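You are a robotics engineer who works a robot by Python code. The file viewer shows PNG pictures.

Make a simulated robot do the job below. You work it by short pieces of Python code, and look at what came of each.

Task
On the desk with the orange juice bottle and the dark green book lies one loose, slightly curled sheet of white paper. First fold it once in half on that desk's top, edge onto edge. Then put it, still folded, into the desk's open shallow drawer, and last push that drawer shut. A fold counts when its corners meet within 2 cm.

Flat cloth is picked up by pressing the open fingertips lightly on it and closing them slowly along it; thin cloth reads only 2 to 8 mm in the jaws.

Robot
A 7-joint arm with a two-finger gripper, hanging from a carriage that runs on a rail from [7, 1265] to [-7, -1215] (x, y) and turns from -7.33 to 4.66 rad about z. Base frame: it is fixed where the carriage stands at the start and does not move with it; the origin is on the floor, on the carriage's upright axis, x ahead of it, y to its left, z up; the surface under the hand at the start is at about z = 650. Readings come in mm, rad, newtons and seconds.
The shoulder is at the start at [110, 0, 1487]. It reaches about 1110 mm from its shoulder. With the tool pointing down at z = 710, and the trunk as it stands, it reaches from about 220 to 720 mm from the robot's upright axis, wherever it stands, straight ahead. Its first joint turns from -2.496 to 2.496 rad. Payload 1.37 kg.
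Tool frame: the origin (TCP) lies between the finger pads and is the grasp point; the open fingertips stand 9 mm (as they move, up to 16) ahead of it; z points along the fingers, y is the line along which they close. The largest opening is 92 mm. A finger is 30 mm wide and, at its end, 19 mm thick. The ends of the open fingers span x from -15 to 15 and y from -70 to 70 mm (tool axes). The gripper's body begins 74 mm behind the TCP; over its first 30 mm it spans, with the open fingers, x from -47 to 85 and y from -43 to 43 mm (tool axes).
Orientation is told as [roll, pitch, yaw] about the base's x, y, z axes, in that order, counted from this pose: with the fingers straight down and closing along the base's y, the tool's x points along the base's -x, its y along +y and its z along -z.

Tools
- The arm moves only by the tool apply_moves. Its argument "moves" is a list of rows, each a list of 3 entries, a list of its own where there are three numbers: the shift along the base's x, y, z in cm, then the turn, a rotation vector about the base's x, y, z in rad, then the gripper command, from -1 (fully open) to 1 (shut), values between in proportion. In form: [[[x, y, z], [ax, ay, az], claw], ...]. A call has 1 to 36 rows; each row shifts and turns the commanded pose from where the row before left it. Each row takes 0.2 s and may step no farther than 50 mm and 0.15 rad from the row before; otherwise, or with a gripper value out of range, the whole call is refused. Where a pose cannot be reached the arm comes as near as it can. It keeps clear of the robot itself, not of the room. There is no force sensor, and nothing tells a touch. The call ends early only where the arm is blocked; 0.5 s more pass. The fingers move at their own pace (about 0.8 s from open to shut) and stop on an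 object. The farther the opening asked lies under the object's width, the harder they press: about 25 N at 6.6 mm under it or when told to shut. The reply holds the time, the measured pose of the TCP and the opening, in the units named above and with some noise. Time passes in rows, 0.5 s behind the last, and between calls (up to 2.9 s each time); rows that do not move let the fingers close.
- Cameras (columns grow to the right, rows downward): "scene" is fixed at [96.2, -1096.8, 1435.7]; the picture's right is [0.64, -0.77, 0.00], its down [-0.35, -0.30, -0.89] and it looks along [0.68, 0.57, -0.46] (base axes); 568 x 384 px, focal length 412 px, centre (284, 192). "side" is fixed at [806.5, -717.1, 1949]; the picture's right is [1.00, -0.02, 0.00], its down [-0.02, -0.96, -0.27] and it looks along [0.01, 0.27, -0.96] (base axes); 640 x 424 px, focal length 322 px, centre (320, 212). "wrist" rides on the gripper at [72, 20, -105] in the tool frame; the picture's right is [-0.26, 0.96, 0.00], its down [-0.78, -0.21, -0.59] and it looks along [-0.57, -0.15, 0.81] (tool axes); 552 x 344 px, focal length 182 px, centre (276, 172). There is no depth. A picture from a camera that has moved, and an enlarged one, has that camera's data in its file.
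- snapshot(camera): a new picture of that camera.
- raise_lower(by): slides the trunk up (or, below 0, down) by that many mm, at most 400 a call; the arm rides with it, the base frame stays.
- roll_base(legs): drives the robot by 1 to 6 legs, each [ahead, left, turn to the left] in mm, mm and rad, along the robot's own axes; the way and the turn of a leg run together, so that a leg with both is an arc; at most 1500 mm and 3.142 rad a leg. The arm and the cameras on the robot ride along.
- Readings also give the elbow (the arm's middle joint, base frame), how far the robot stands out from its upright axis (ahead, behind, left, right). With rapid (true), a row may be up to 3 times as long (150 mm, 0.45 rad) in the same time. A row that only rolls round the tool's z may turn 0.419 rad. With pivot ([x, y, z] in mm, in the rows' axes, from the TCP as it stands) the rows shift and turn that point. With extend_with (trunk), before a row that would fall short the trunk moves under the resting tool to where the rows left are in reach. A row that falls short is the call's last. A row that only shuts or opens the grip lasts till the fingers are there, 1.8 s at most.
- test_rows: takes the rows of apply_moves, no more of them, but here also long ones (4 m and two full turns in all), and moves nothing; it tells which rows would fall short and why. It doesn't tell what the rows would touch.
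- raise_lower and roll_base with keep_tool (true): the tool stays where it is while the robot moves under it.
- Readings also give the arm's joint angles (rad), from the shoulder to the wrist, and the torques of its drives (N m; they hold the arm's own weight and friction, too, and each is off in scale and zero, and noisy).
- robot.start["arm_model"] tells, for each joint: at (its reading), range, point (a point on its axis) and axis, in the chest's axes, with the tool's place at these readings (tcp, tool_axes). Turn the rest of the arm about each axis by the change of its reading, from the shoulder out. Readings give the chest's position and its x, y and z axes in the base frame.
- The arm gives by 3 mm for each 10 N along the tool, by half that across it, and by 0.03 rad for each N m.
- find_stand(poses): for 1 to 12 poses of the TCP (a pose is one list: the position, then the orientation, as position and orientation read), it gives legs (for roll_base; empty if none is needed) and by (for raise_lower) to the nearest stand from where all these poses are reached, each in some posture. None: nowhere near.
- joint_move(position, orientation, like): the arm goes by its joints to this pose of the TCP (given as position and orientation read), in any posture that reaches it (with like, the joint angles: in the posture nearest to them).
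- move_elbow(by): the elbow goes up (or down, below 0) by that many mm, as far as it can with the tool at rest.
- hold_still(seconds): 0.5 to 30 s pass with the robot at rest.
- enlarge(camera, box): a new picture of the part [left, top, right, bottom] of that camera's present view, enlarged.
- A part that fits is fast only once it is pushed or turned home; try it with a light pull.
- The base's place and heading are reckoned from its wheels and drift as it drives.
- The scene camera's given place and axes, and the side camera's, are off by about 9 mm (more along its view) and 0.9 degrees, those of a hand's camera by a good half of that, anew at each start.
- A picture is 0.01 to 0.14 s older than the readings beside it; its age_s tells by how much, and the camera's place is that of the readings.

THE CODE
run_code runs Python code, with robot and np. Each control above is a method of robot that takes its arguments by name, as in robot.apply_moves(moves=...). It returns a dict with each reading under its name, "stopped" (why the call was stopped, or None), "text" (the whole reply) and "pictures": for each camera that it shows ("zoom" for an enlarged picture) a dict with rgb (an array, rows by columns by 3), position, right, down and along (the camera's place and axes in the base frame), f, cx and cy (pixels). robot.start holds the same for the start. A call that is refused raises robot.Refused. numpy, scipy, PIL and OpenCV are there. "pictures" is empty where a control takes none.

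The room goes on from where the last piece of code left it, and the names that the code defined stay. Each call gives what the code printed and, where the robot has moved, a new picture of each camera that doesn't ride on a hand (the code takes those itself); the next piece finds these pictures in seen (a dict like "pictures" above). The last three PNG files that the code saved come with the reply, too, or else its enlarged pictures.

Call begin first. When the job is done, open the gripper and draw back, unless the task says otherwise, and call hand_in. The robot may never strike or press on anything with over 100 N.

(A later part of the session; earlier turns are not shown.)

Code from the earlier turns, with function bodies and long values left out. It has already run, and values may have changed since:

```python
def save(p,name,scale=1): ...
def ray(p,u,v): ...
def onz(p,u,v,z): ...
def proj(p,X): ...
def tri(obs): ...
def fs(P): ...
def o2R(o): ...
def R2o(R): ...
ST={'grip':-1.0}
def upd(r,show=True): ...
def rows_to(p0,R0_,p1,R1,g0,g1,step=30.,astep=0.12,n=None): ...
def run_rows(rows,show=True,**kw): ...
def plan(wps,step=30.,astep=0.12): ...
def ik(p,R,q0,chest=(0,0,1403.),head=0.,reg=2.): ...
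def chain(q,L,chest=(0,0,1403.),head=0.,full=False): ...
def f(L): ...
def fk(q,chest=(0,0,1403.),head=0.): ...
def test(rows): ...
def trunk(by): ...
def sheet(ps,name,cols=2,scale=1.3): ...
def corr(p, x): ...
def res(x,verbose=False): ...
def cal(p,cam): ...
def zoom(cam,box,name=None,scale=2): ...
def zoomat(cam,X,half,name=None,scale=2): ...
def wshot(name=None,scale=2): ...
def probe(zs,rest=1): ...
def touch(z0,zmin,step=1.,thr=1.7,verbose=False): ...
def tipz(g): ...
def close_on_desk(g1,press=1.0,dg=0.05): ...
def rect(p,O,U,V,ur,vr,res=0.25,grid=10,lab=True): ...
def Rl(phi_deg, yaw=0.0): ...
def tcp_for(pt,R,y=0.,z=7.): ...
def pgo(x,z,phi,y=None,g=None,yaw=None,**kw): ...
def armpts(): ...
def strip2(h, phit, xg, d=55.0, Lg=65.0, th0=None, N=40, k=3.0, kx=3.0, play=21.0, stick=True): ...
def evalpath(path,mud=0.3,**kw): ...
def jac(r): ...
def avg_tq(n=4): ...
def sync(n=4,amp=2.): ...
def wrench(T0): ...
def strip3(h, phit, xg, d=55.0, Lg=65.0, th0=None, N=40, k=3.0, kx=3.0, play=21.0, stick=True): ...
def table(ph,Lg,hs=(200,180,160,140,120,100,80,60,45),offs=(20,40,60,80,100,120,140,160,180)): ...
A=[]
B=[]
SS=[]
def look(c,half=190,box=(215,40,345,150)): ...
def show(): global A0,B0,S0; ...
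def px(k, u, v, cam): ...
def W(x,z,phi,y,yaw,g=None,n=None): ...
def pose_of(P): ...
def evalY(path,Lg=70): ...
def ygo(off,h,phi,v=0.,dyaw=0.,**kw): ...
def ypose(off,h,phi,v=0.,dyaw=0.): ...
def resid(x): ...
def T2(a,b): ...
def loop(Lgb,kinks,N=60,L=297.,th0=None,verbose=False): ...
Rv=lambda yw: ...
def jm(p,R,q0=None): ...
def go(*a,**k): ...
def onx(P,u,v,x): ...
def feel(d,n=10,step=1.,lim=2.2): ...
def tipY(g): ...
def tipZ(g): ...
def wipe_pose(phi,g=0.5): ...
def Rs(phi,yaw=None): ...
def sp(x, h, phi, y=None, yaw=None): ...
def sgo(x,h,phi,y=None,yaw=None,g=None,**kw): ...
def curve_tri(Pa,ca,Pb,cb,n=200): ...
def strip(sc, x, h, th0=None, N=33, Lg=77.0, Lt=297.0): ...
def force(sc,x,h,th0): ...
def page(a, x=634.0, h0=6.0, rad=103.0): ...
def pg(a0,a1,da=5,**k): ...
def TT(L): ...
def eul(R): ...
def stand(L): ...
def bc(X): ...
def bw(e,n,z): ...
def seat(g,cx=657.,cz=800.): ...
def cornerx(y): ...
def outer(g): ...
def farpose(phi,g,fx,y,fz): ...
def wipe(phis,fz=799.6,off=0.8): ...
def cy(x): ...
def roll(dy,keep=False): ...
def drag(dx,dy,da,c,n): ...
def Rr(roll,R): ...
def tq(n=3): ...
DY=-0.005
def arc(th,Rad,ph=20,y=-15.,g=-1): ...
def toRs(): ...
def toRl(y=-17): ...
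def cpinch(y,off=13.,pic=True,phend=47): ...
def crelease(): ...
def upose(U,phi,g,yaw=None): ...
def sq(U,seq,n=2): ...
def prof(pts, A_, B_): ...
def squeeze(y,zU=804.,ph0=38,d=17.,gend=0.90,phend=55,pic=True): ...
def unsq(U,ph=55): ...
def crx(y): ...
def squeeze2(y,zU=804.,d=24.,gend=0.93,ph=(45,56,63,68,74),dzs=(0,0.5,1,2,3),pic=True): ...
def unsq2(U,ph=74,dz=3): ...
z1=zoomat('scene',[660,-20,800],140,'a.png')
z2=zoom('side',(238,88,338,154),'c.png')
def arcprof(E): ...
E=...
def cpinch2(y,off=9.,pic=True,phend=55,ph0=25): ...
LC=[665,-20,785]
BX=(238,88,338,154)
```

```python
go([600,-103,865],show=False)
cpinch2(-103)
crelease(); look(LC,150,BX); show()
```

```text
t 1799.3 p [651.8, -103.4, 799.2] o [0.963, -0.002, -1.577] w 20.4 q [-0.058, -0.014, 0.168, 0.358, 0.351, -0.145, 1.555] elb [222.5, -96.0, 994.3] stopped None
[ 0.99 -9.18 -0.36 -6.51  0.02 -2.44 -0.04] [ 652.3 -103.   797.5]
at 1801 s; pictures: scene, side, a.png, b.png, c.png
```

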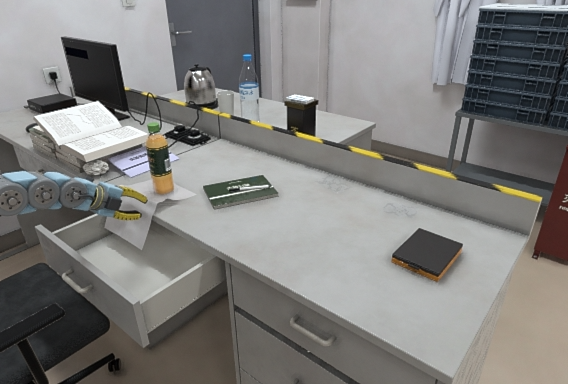

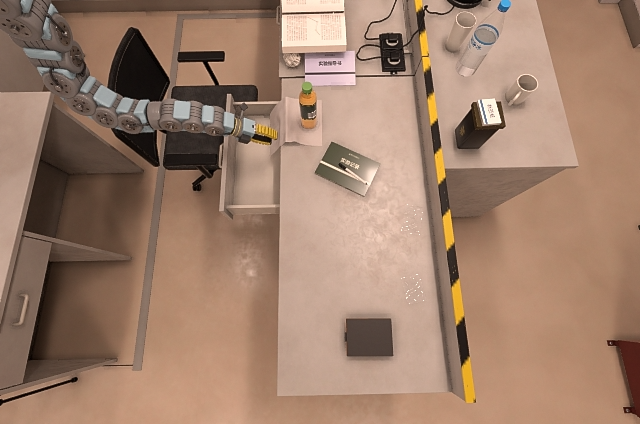

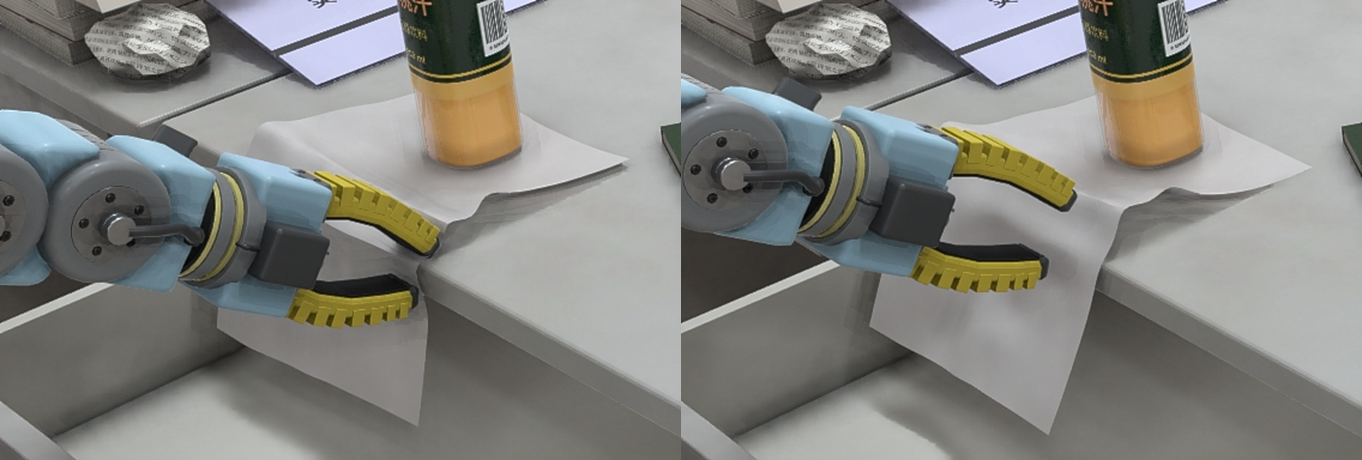

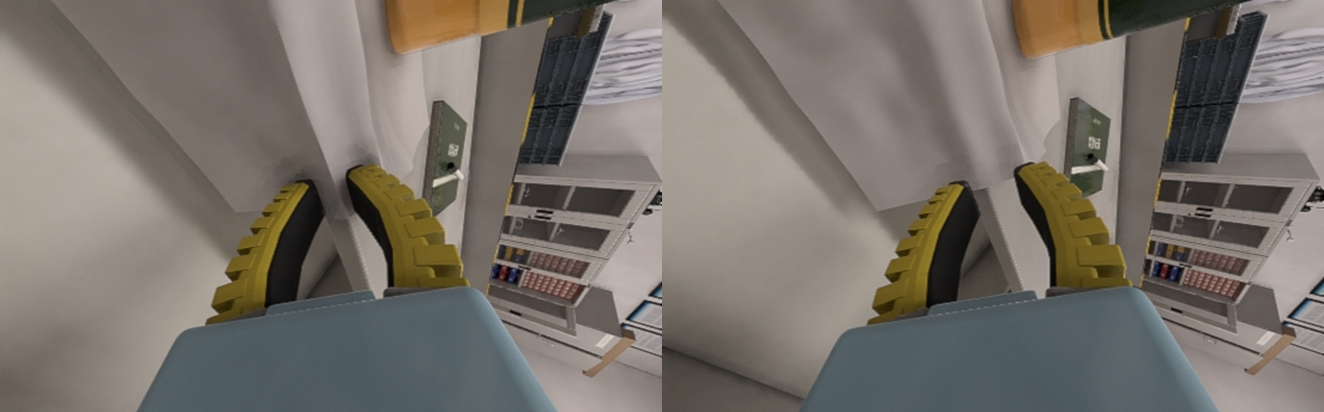

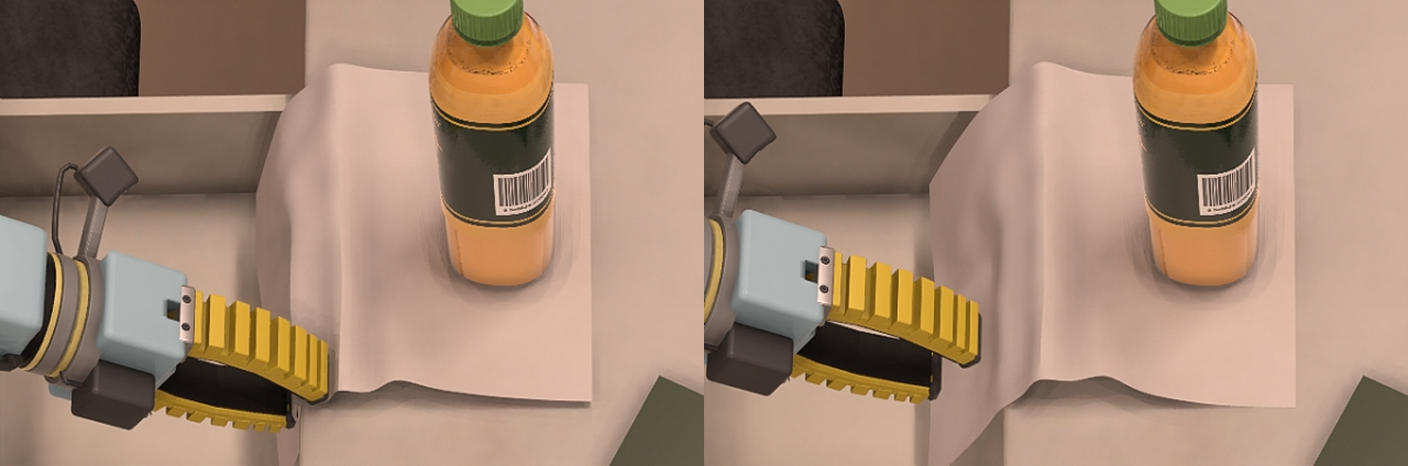

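```python
go([610,-103,870],show=False); go([610,72,870],show=False)
cpinch2(72)
crelease(); look(LC,150,BX); show()
```

```text
t 1809.8 p [652.8, 72.4, 799.1] o [0.957, 0.001, -1.578] w 18.2 q [-0.068, -0.009, -0.147, 0.358, -0.469, -0.154, 1.778] elb [226.4, 59.7, 991.7] stopped None
[ -0.19 -10.12  -0.04  -6.1    0.01  -2.13   0.06] [653.2  72.  797.5]
at 1813 s; pictures: scene, side, a.png, b.png, c.png
```

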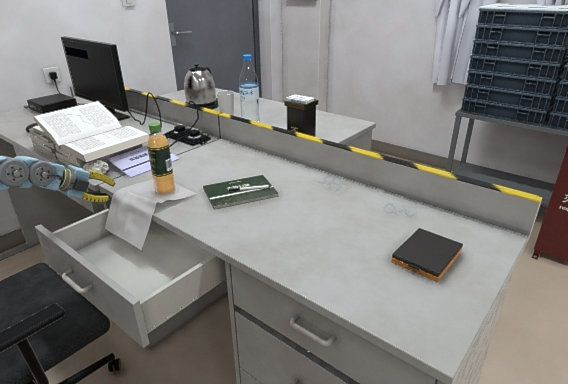

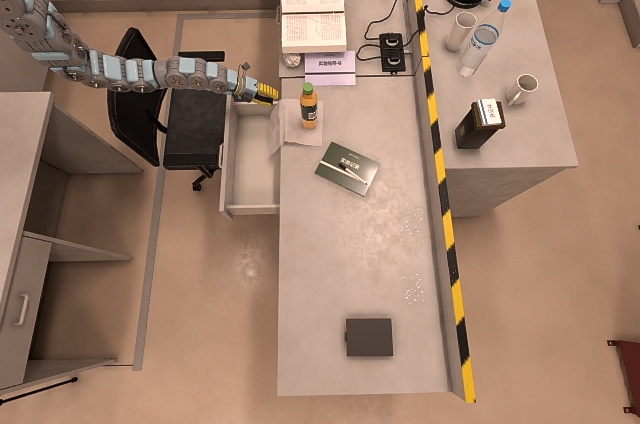

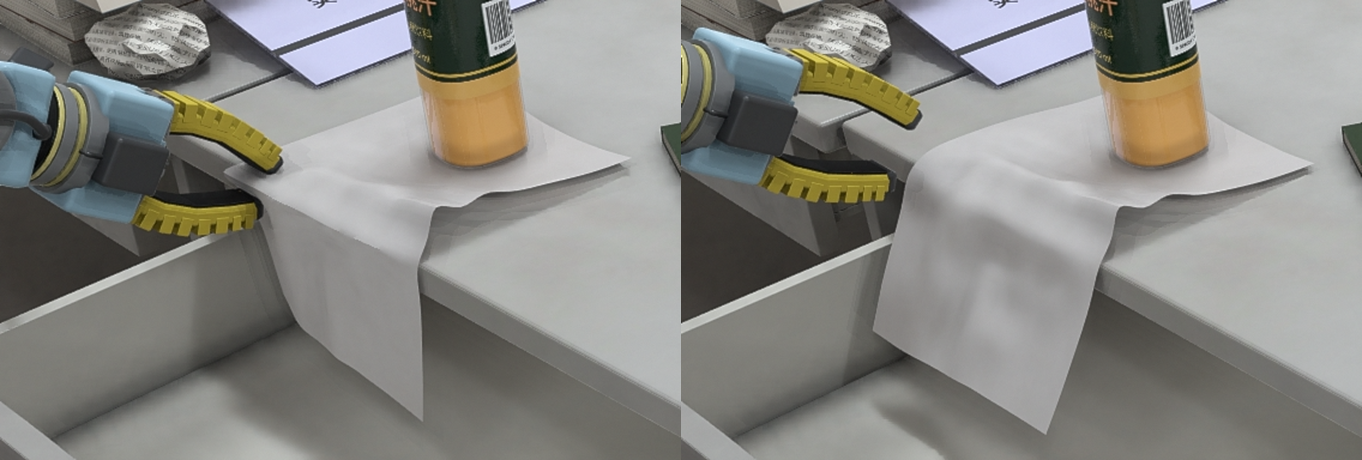

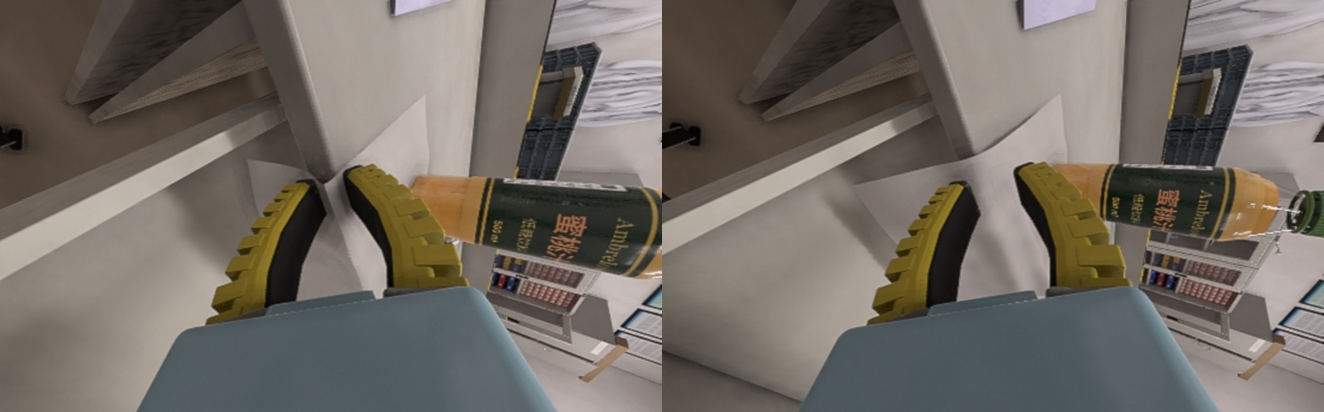

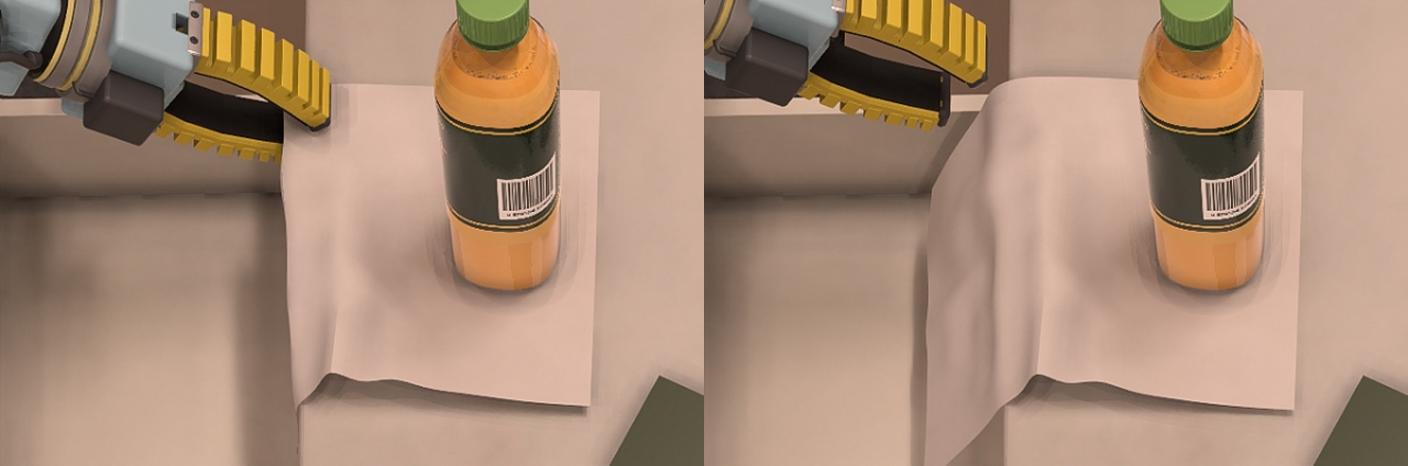

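```python
go([590,72,900],show=False)
toRs()
z1=zoomat('scene',[740,-20,880],240,'z1.png'); z2=zoom('side',(250,70,350,155),'z2.png')
print(ST['r']['chest position'])
```

```text
like [-0.04 -0.12 -0.01  0.62 -0.02 -0.39  0.01] 0.0
t 1819.8 p [570.5, -18.5, 979.8] o [-0.003, -0.965, 0.002] w 91.8 q [-0.042, -0.12, -0.003, 0.621, -0.021, -0.386, 0.01] elb [151.6, -17.2, 1036.2] stopped None
sync [0.2   1.175 0.275] [0.495 0.769 0.383] [ 0.  0. -0.]
[-0.2, -17.2, 1476.6]
at 1822 s; pictures: scene, side, z1.png, z2.png
```

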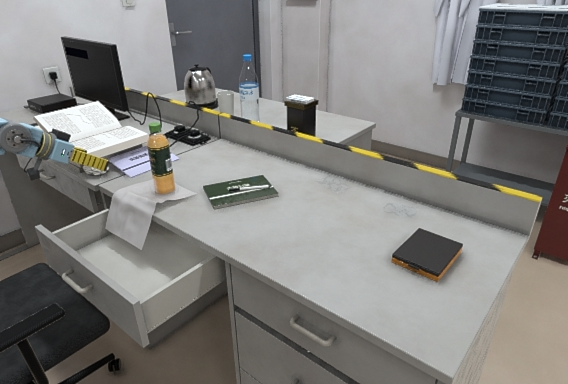

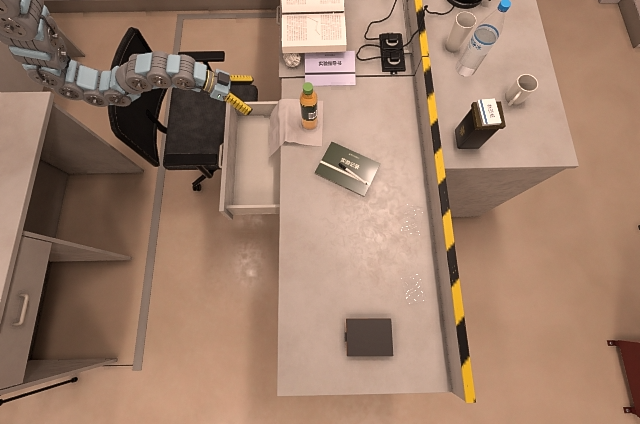

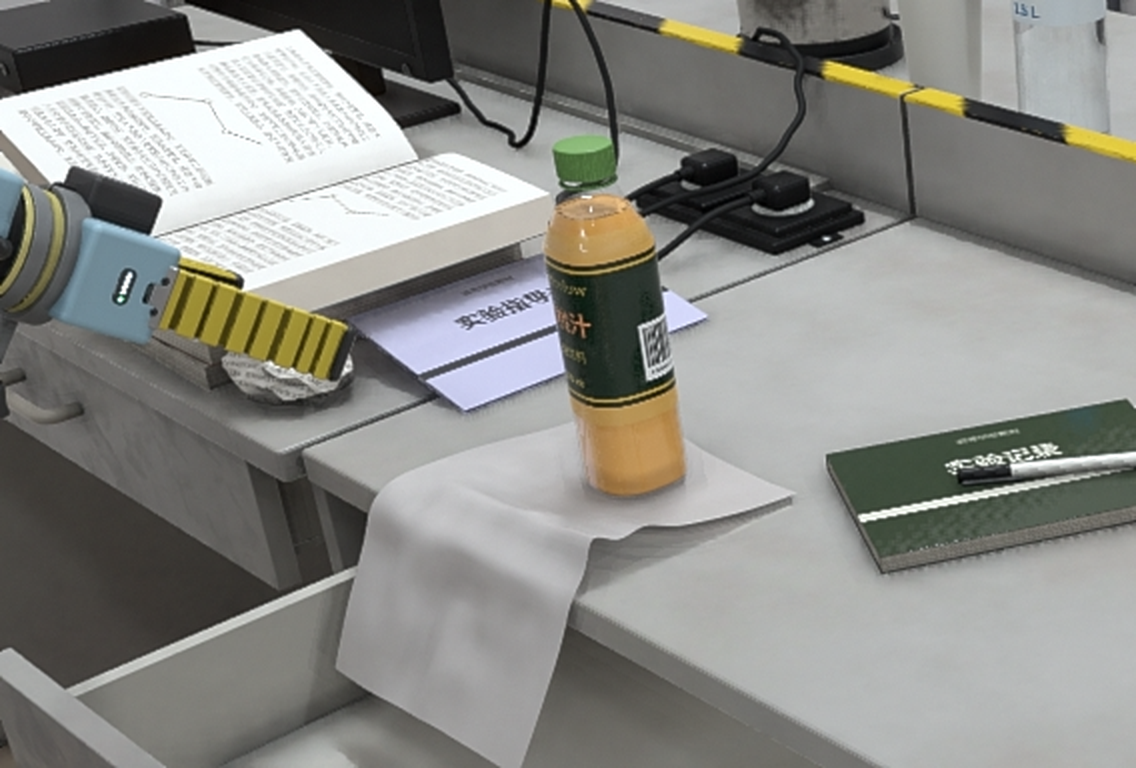

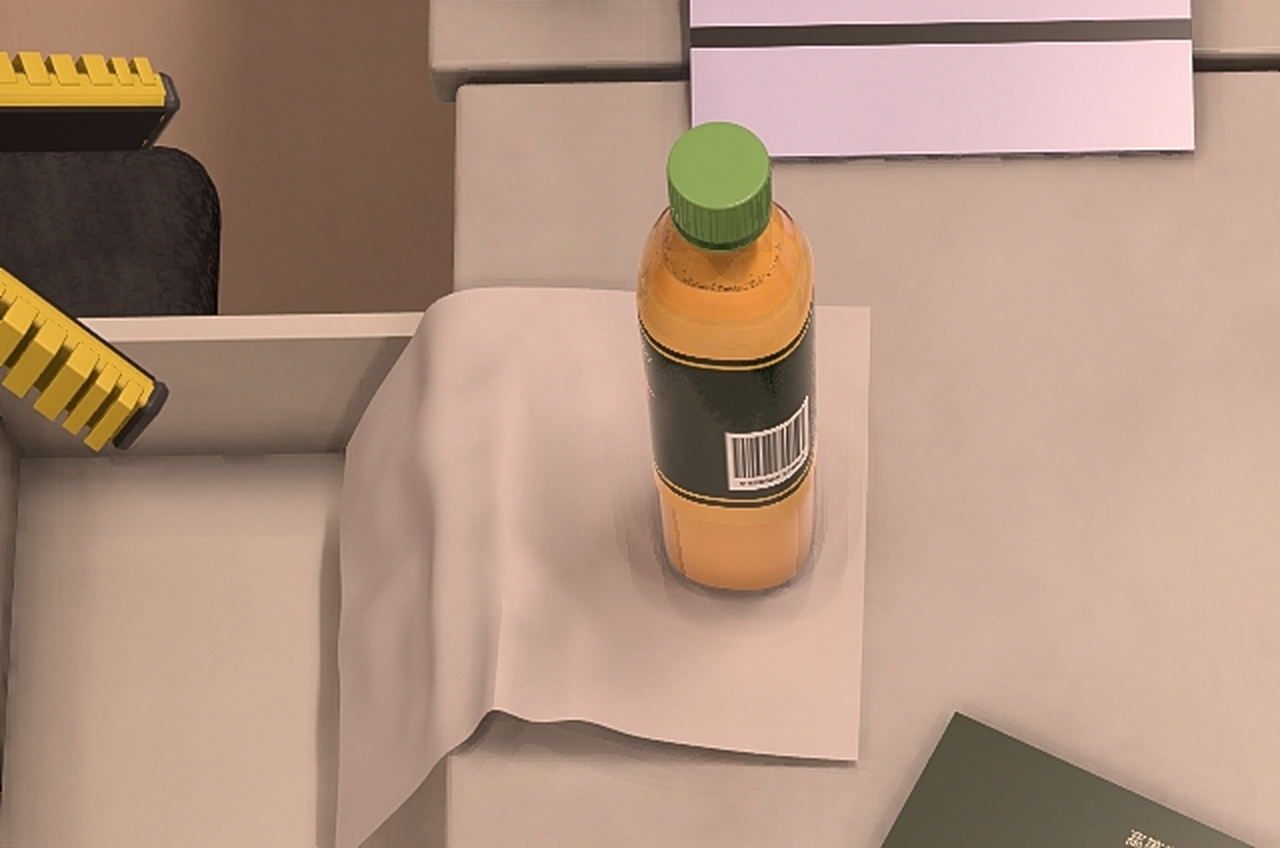

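```python
P=TT([((583,146),(718,165)),((795,495),(857,760)),((592,539),(495,710)),((336,668),(346,452))])
print(onz(z2,870/2,307/2,802).round(1), onz(z2,857/2,760/2,805).round(1))
print(ST['cp'],ST['r']['robot x, y, heading'])
```

```text
[[ 778.1  -19.6 1024.7    0.4]
 [ 822.2 -126.2  801.5    0.6]
 [ 681.8 -114.   827.     1.2]
 [ 601.4   83.4  698.1    1. ]]
[833.2  78.5 802. ] [ 822.3 -128.3  805. ]
[570.7   -17.325 980.075] [0.6, -15.5, -0.022]
at 1822 s; pictures: none, as the robot has not moved
```

```python
trunk(-50)
RD=Rs(52,-0.04)
go([660,-15,900],RD,g=-1,show=False)
go([720,-17.6,865],show=False,step=20)
go([767,-19.4,832],show=False,step=12)
t0=tq(2)
look([740,-20,820],170,BX)
for z in (822,818,816,814,812.5):
    go([767,-19.4,z],n=2,show=False); print(z,ST['p'].round(1),(np.array(ST['r']['joint torques'])-t0).round(2))
look([740,-20,820],170,BX); show()
```

```text
t 1823.0 p [570.2, -16.5, 980.6] o [-0.003, -0.964, 0.002] w 91.8 q [-0.044, -0.117, -0.007, 0.639, -0.024, -0.414, 0.005] elb [156.1, -18.3, 1024.3] stopped None
[0.0, -18.5, 1457.8] [-375.0, 206.0]
822 [766.9 -18.7 822.7] [ 0.17  0.16 -0.12 -0.11  0.04  0.1  -0.04]
818 [767.7 -19.2 818.7] [-0.04 -0.46  0.03 -0.15  0.01 -0.01 -0.02]
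816 [766.5 -21.  816.7] [-0.07 -0.3   0.16 -0.48  0.06 -0.04 -0.02]
814 [766.5 -21.  816.4] [-0.3  -6.28  0.26 -6.92  0.12 -2.3   0.07]
812.5 [766.6 -20.9 816.4] [  0.23 -13.74   0.17 -15.82   0.04  -4.65   0.1 ]
at 1832 s; pictures: scene, side, a.png, b.png, c.png
```

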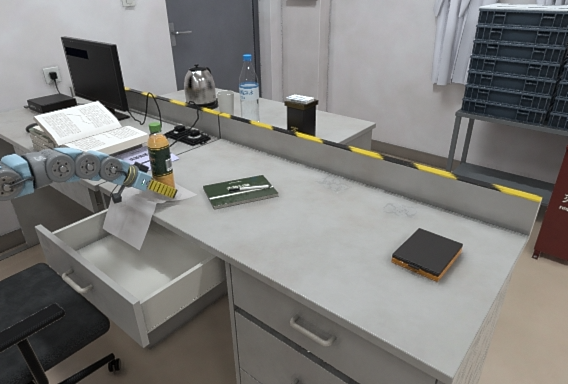

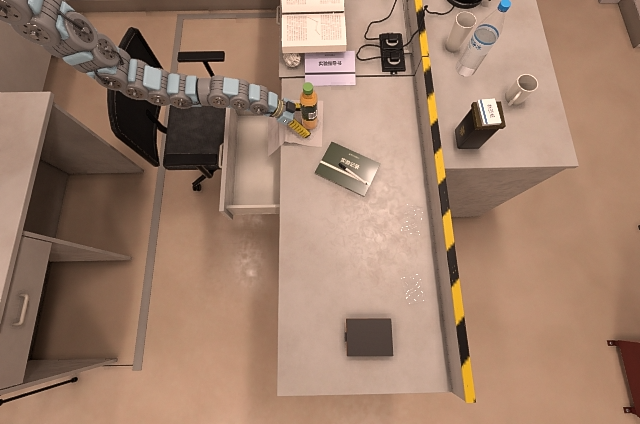

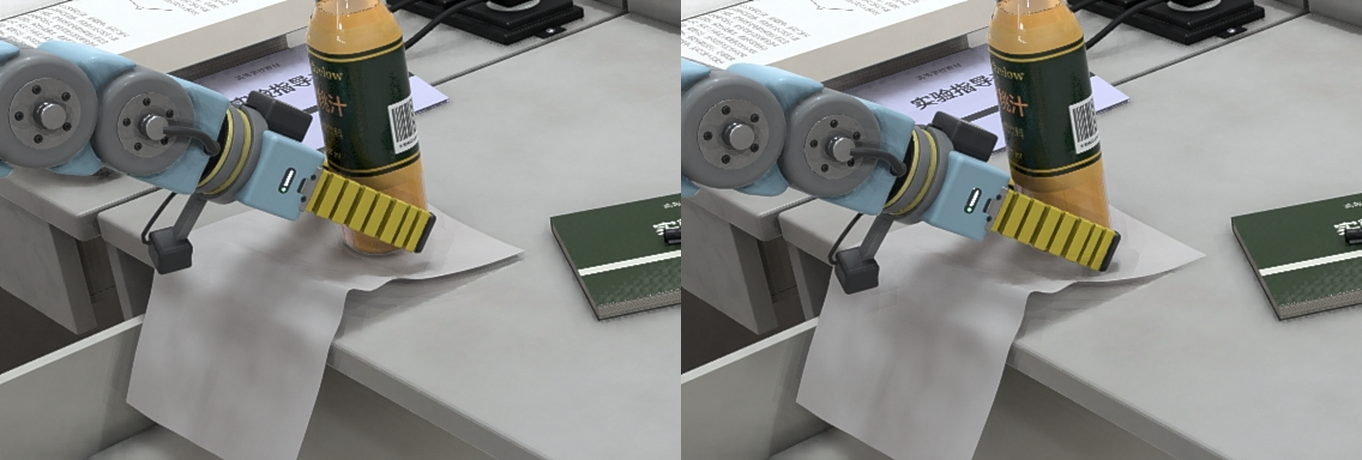

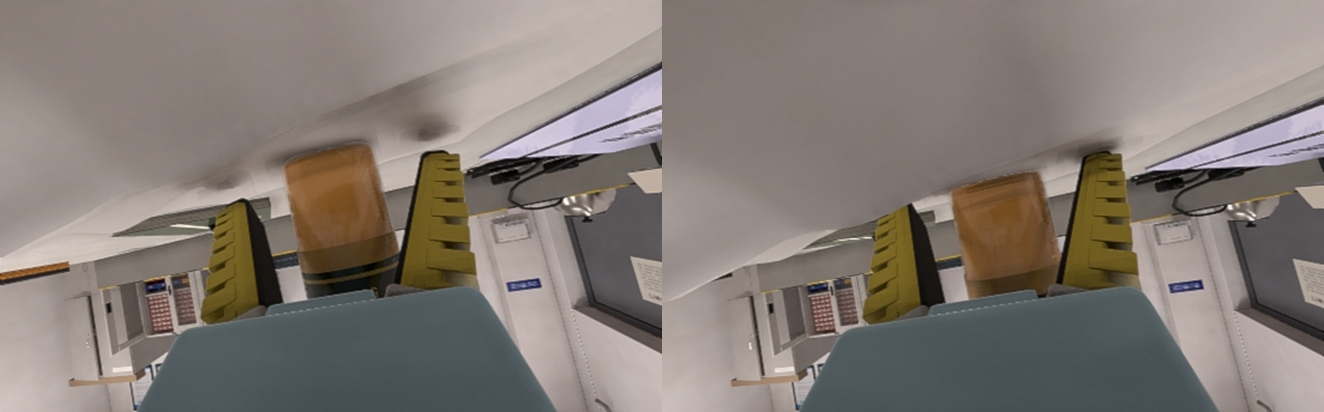

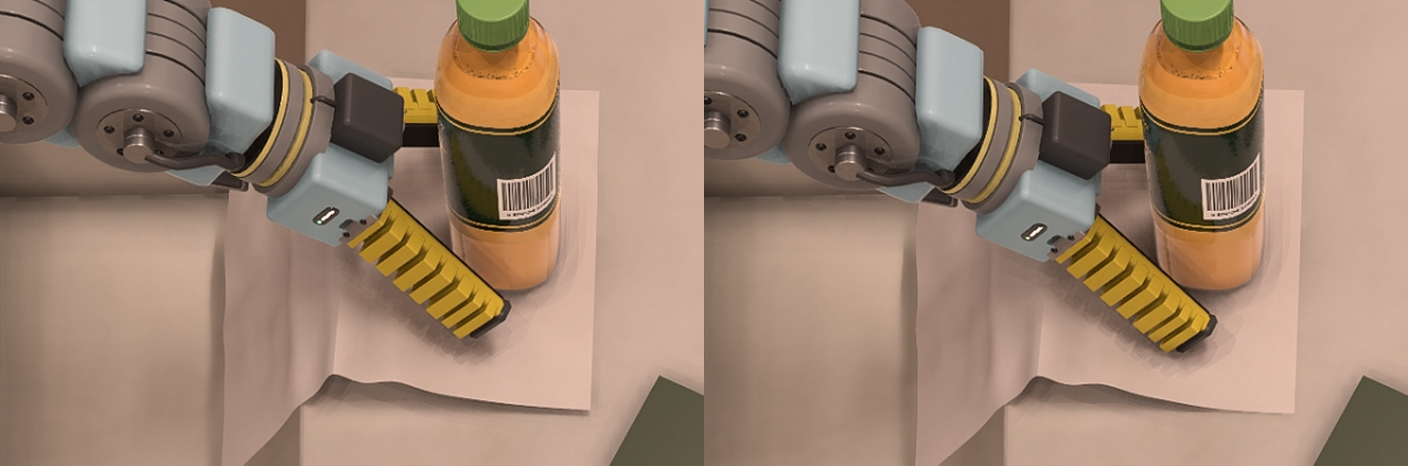

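```python
drag(-24,2,0.045,[778,-19.6],10)
look([720,-20,820],170,BX)
go(ST['cp']+[0,0,8],n=2,show=False); go(ST['cp']+[-20,0,30],step=12,show=False); go([640,-17,930],Rs(60,0.),show=False)
look([720,-20,820],170,BX); show()
z1=zoomat('scene',[740,-20,880],240,'z1.png'); z2=zoom('side',(250,70,350,155),'z2.png')
```

```text
t 1834.0 p [746.5, -20.0, 815.4] o [0.0, -0.909, -0.004] w 91.8 q [-0.026, 0.072, -0.002, 0.332, -0.012, -0.211, 0.012] elb [317.9, -22.0, 995.4] stopped None
[ -0.42 -19.54  -0.19 -16.27   0.16  -6.08  -0.01]
at 1839 s; pictures: scene, side, c.png, z1.png, z2.png
```

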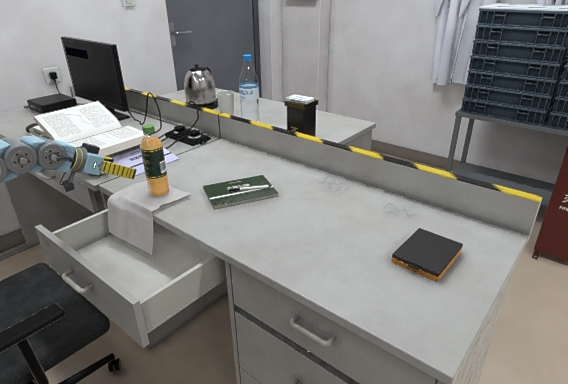

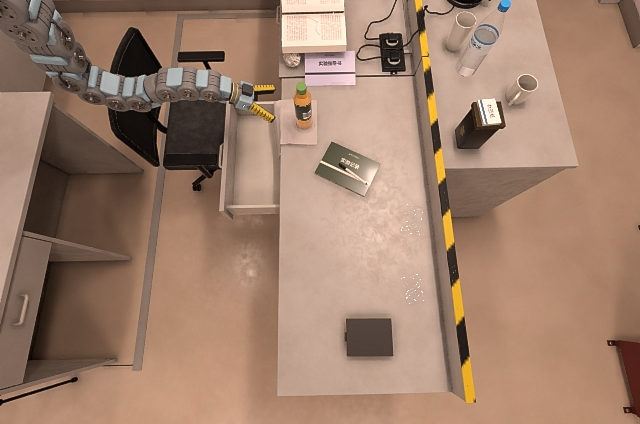

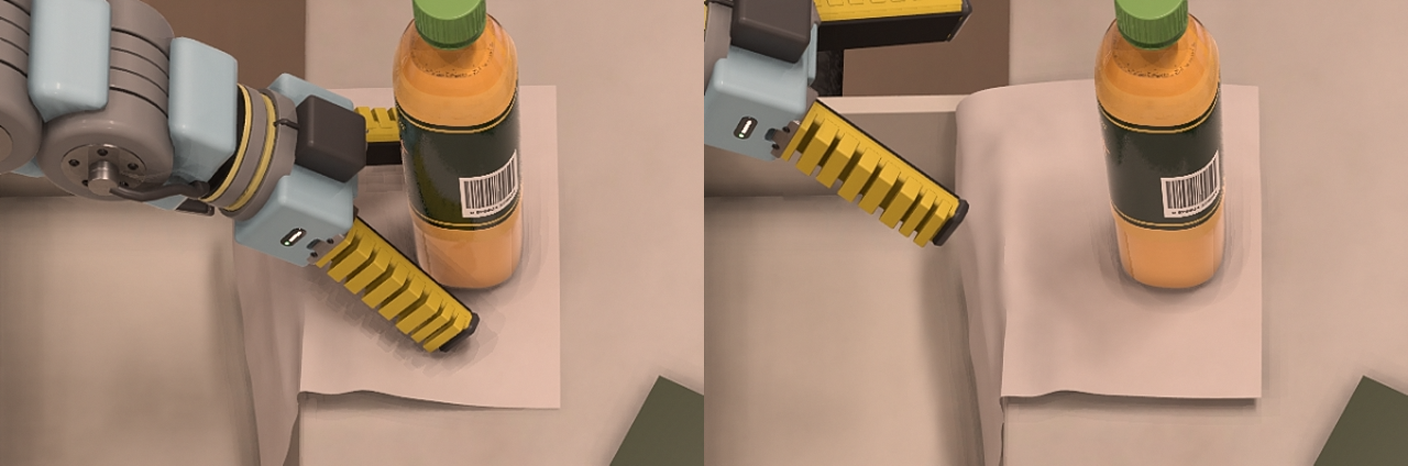

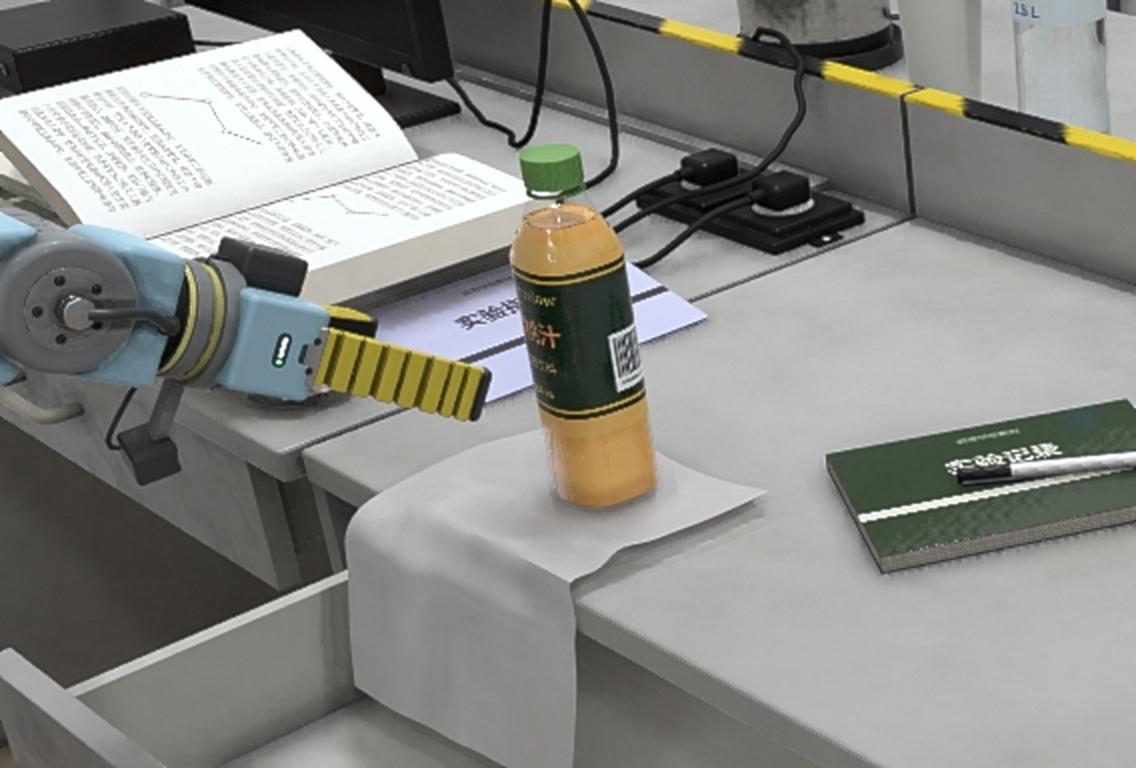

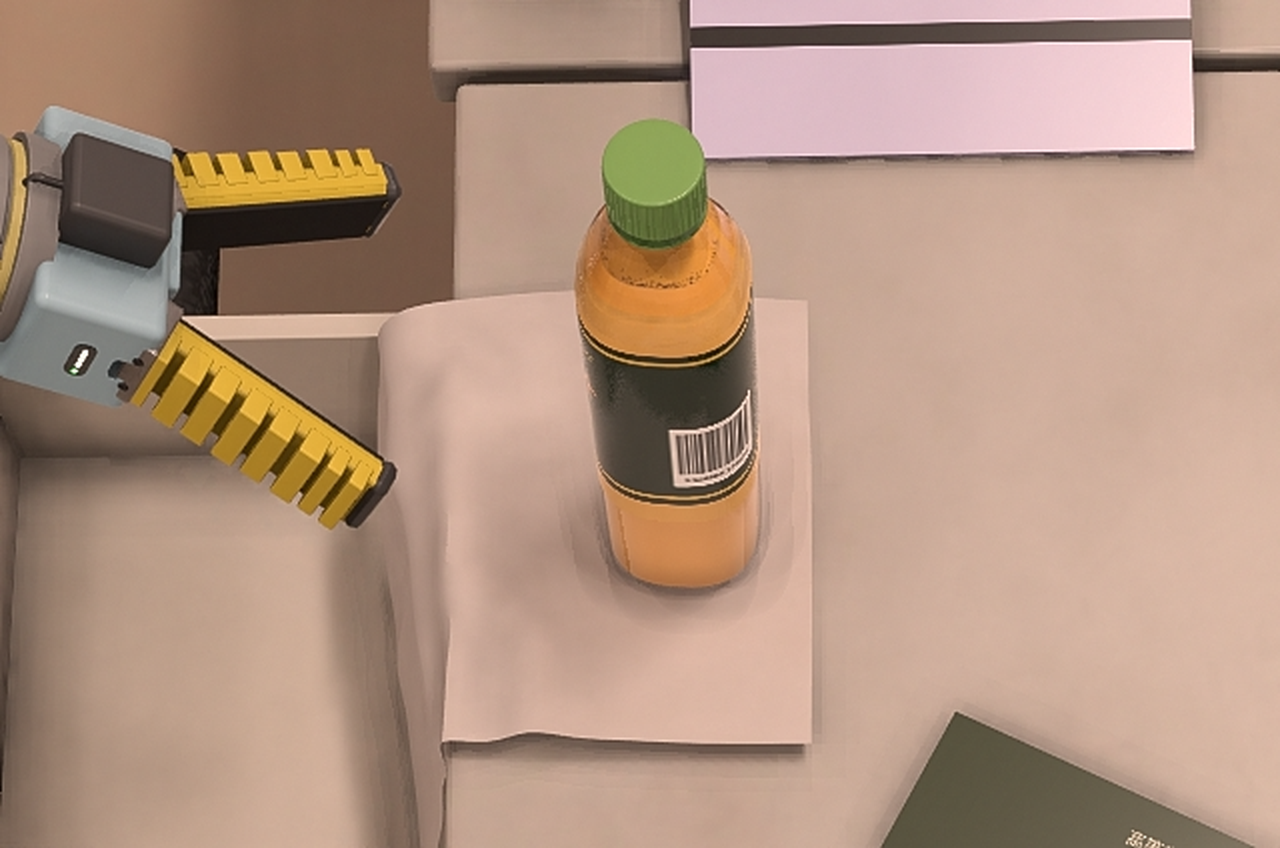

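```python
P=TT([((550,154),(654,163)),((768,492),(811,743)),((571,582),(443,742))])
cap=P[0]
trunk(-60)
RB=Rs(70,0.)
go([cap[0]+4-110,cap[1],935],RB,g=-1,show=False)
go([cap[0]+4,cap[1],925],step=15)
look([760,-20,900],200,(250,70,350,155))
tb=tq(2)
for g in (-0.5,-0.35,-0.2,-0.05):
    go(None,g=g,n=2,show=False); print(g,ST['r']['opening'] if 'opening' in ST['r'] else '')
upd(ST['r'])
look([760,-20,900],200,(250,70,350,155)); show()
```

```text
[[ 756.3  -18.1 1025.1    0.4]
 [ 804.3 -122.8  810.2    0.6]
 [ 660.  -118.5  809.5    0. ]]
t 1840.4 p [640.9, -17.4, 928.8] o [0.007, -1.045, -0.009] w 91.8 q [-0.031, -0.058, -0.002, 0.579, -0.009, -0.368, 0.007] elb [215.4, -20.0, 962.6] stopped None
[-0.1, -17.4, 1400.2] [-315.0, 266.0]
t 1843.2 p [762.0, -17.7, 926.2] o [-0.003, -1.218, 0.002] w 91.8 q [-0.028, 0.04, 0.0, 0.445, -0.01, -0.227, 0.009] elb [304.0, -20.0, 958.2] stopped None
-0.5 
-0.35 
-0.2 
-0.05 
t 1847.0 p [762.3, -19.8, 926.4] o [-0.004, -1.22, 0.002] w 61.5 q [-0.03, 0.04, -0.002, 0.445, -0.014, -0.227, 0.009] elb [304.0, -20.0, 958.2] stopped None
at 1847 s; pictures: scene, side, a.png, b.png, c.png
```

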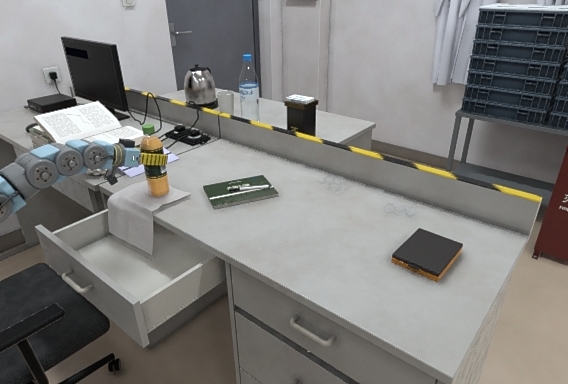

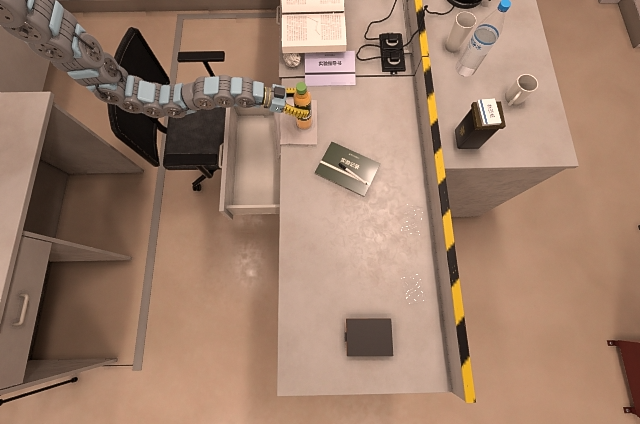

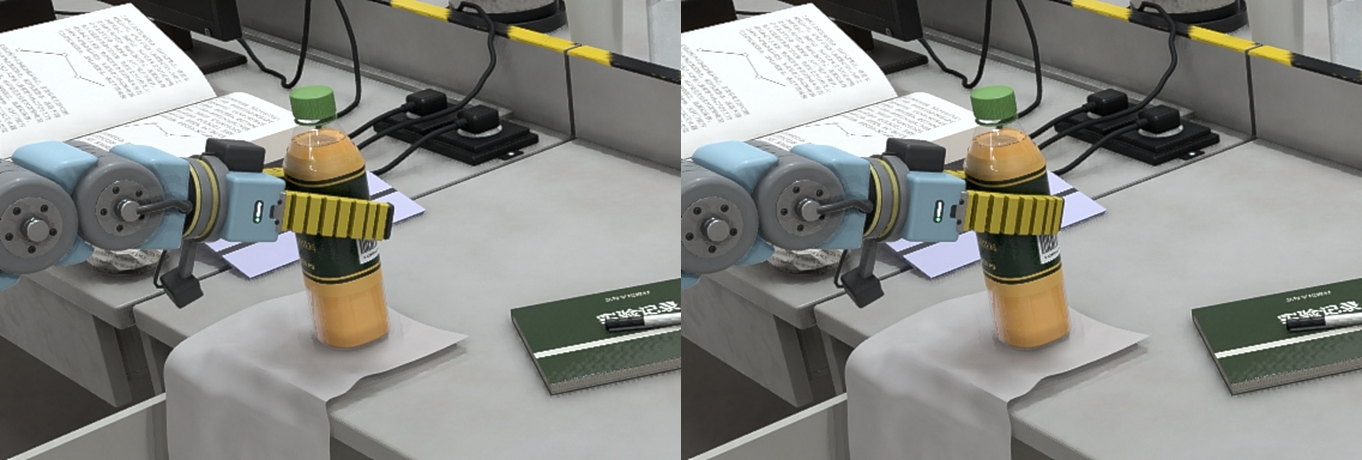

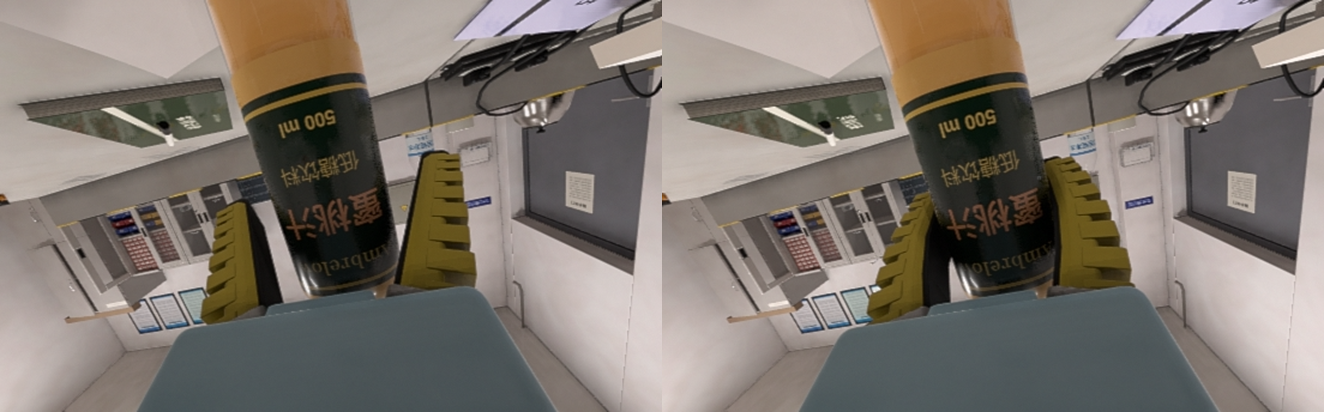

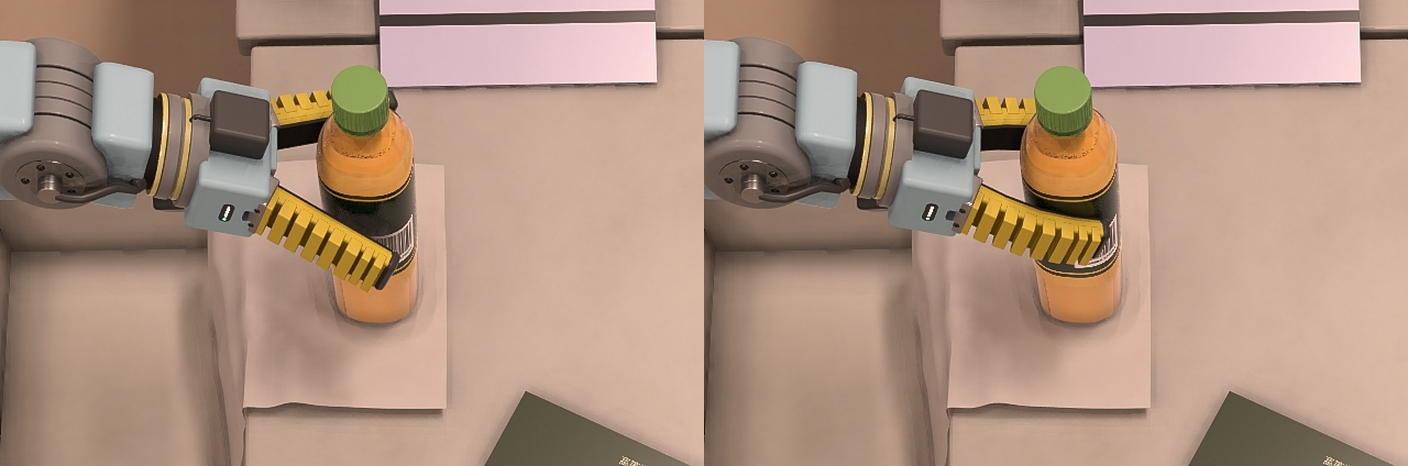

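```python
p=ST['cp'].copy()
go(p+[0,0,6],n=4,show=False); go(p+[0,0,20],n=5,show=False); go(p+[0,0,45],n=4)
print(np.array(ST['r']['joint torques'])-tb)
look([740,-20,850],200,(250,70,350,155)); show()
```

```text
t 1851.4 p [760.3, -18.8, 970.8] o [0.0, -1.218, -0.001] w 61.5 q [-0.03, 0.044, 0.0, 0.483, -0.009, -0.281, 0.007] elb [313.9, -18.2, 976.4] stopped None
[-0.42 12.03 -0.02 13.03 -0.06  3.83 -0.01]
at 1851 s; pictures: scene, side, a.png, b.png, c.png
```

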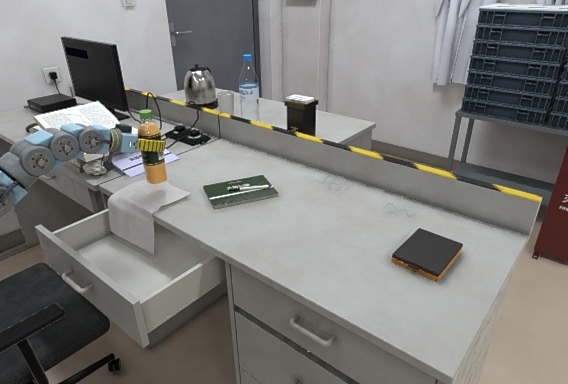

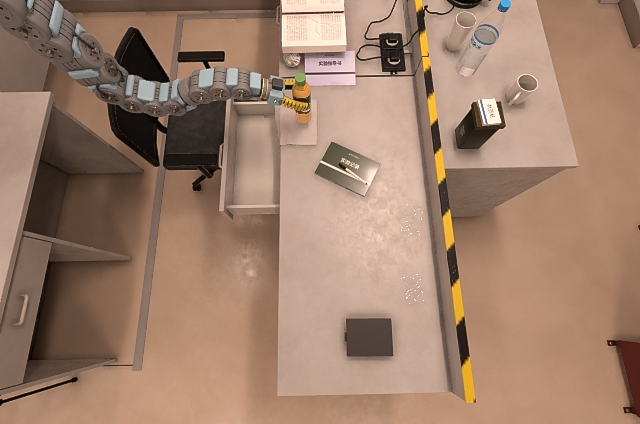

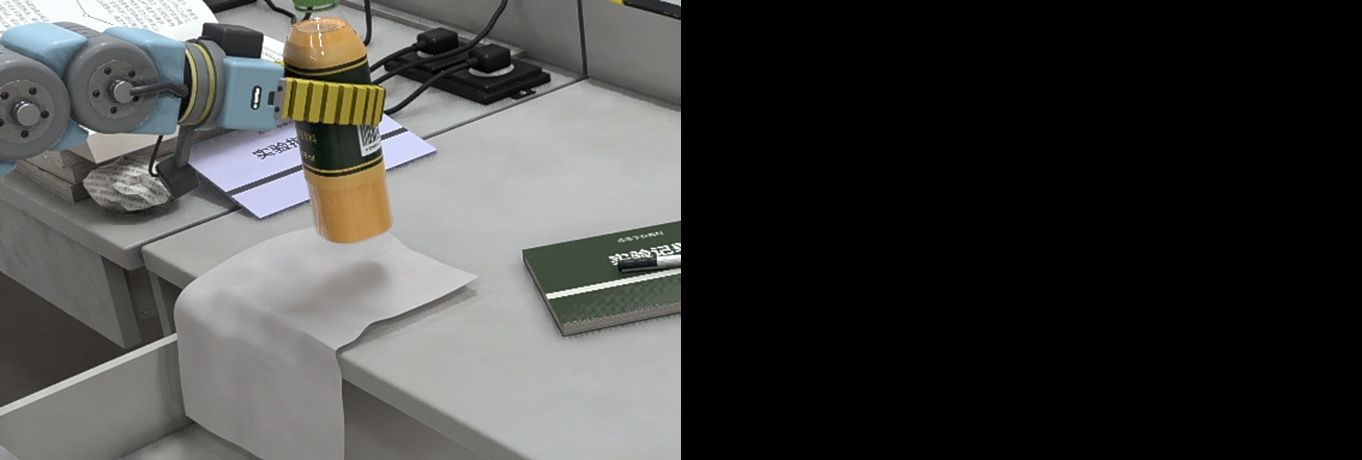

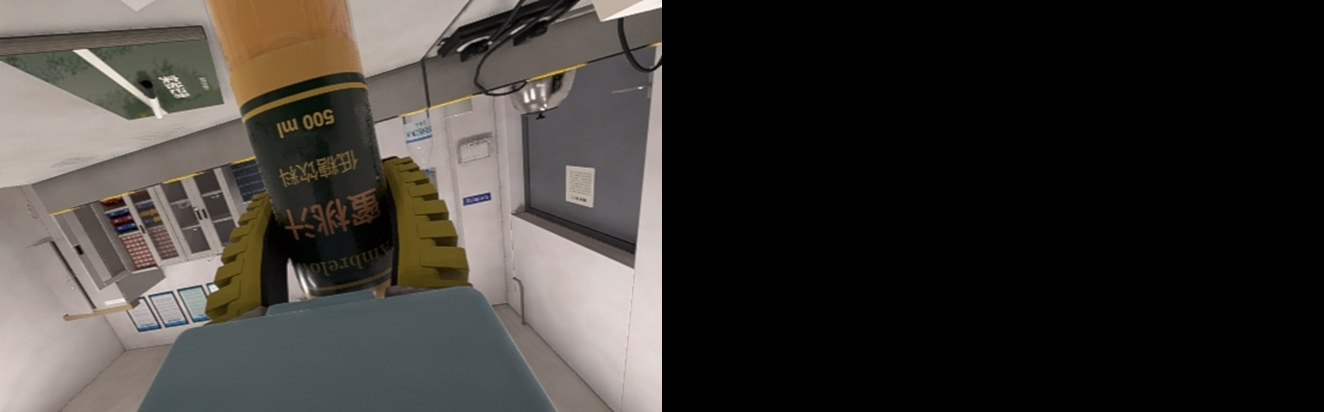

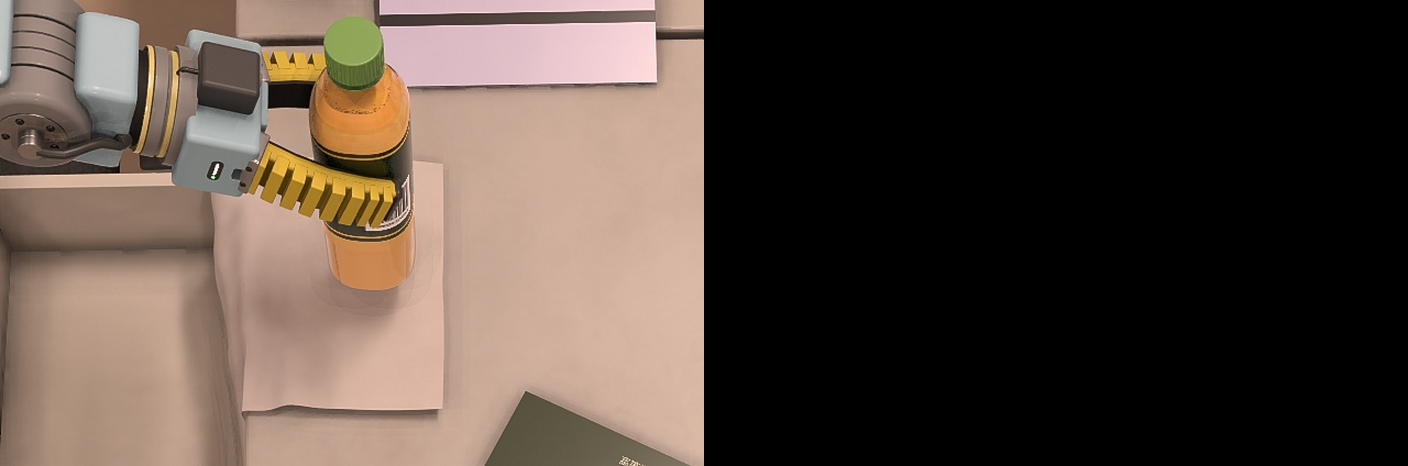

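```python
go([925,15,965],step=15,show=False)
go([925,15,932],step=8)
def setdown(zs,thr=1.6):
    ref=tq(2); print(ref.round(2))
    for z in zs:
        go([ST['cp'][0],ST['cp'][1],z],n=1,show=False); t=np.array(ST['r']['joint torques'])-ref
        print(z,ST['p'].round(1),t.round(2))
        if t[5]<-3.0: break
setdown((929,927,926,925,924,923,922))
look([900,0,880],200,(270,70,370,155)); show()
```

```text
t 1855.7 p [925.9, 14.1, 931.4] o [0.0, -1.218, -0.001] w 61.5 q [-0.042, 0.225, -0.031, 0.227, -0.201, -0.124, 0.162] elb [465.3, 5.4, 1025.6] stopped None
[ 0.12 35.3  -1.3  18.   -0.26  5.14 -0.06]
929 [926.3  15.3 930.1] [-0.04  0.86  0.12 -0.07 -0.06  0.02  0.02]
927 [925.7  15.4 929.4] [ 0.4   0.19 -0.01  0.02  0.08  0.18 -0.02]
926 [926.3  14.9 927.5] [-0.2   0.32 -0.26  0.27 -0.02  0.12  0.02]
925 [925.2  15.4 924.5] [-0.1   0.74 -0.33  0.15  0.11 -0.01 -0.05]
924 [927.   15.1 926. ] [ 0.1  -0.74  0.03 -0.21  0.04 -0.32  0.  ]
923 [926.8  15.1 926. ] [ 0.15 -2.56  0.12 -2.71  0.01 -0.84  0.02]
922 [926.9  15.2 926. ] [  0.06 -13.29   0.79 -11.08   0.15  -3.5    0.02]
at 1860 s; pictures: scene, side, a.png, b.png, c.png
```

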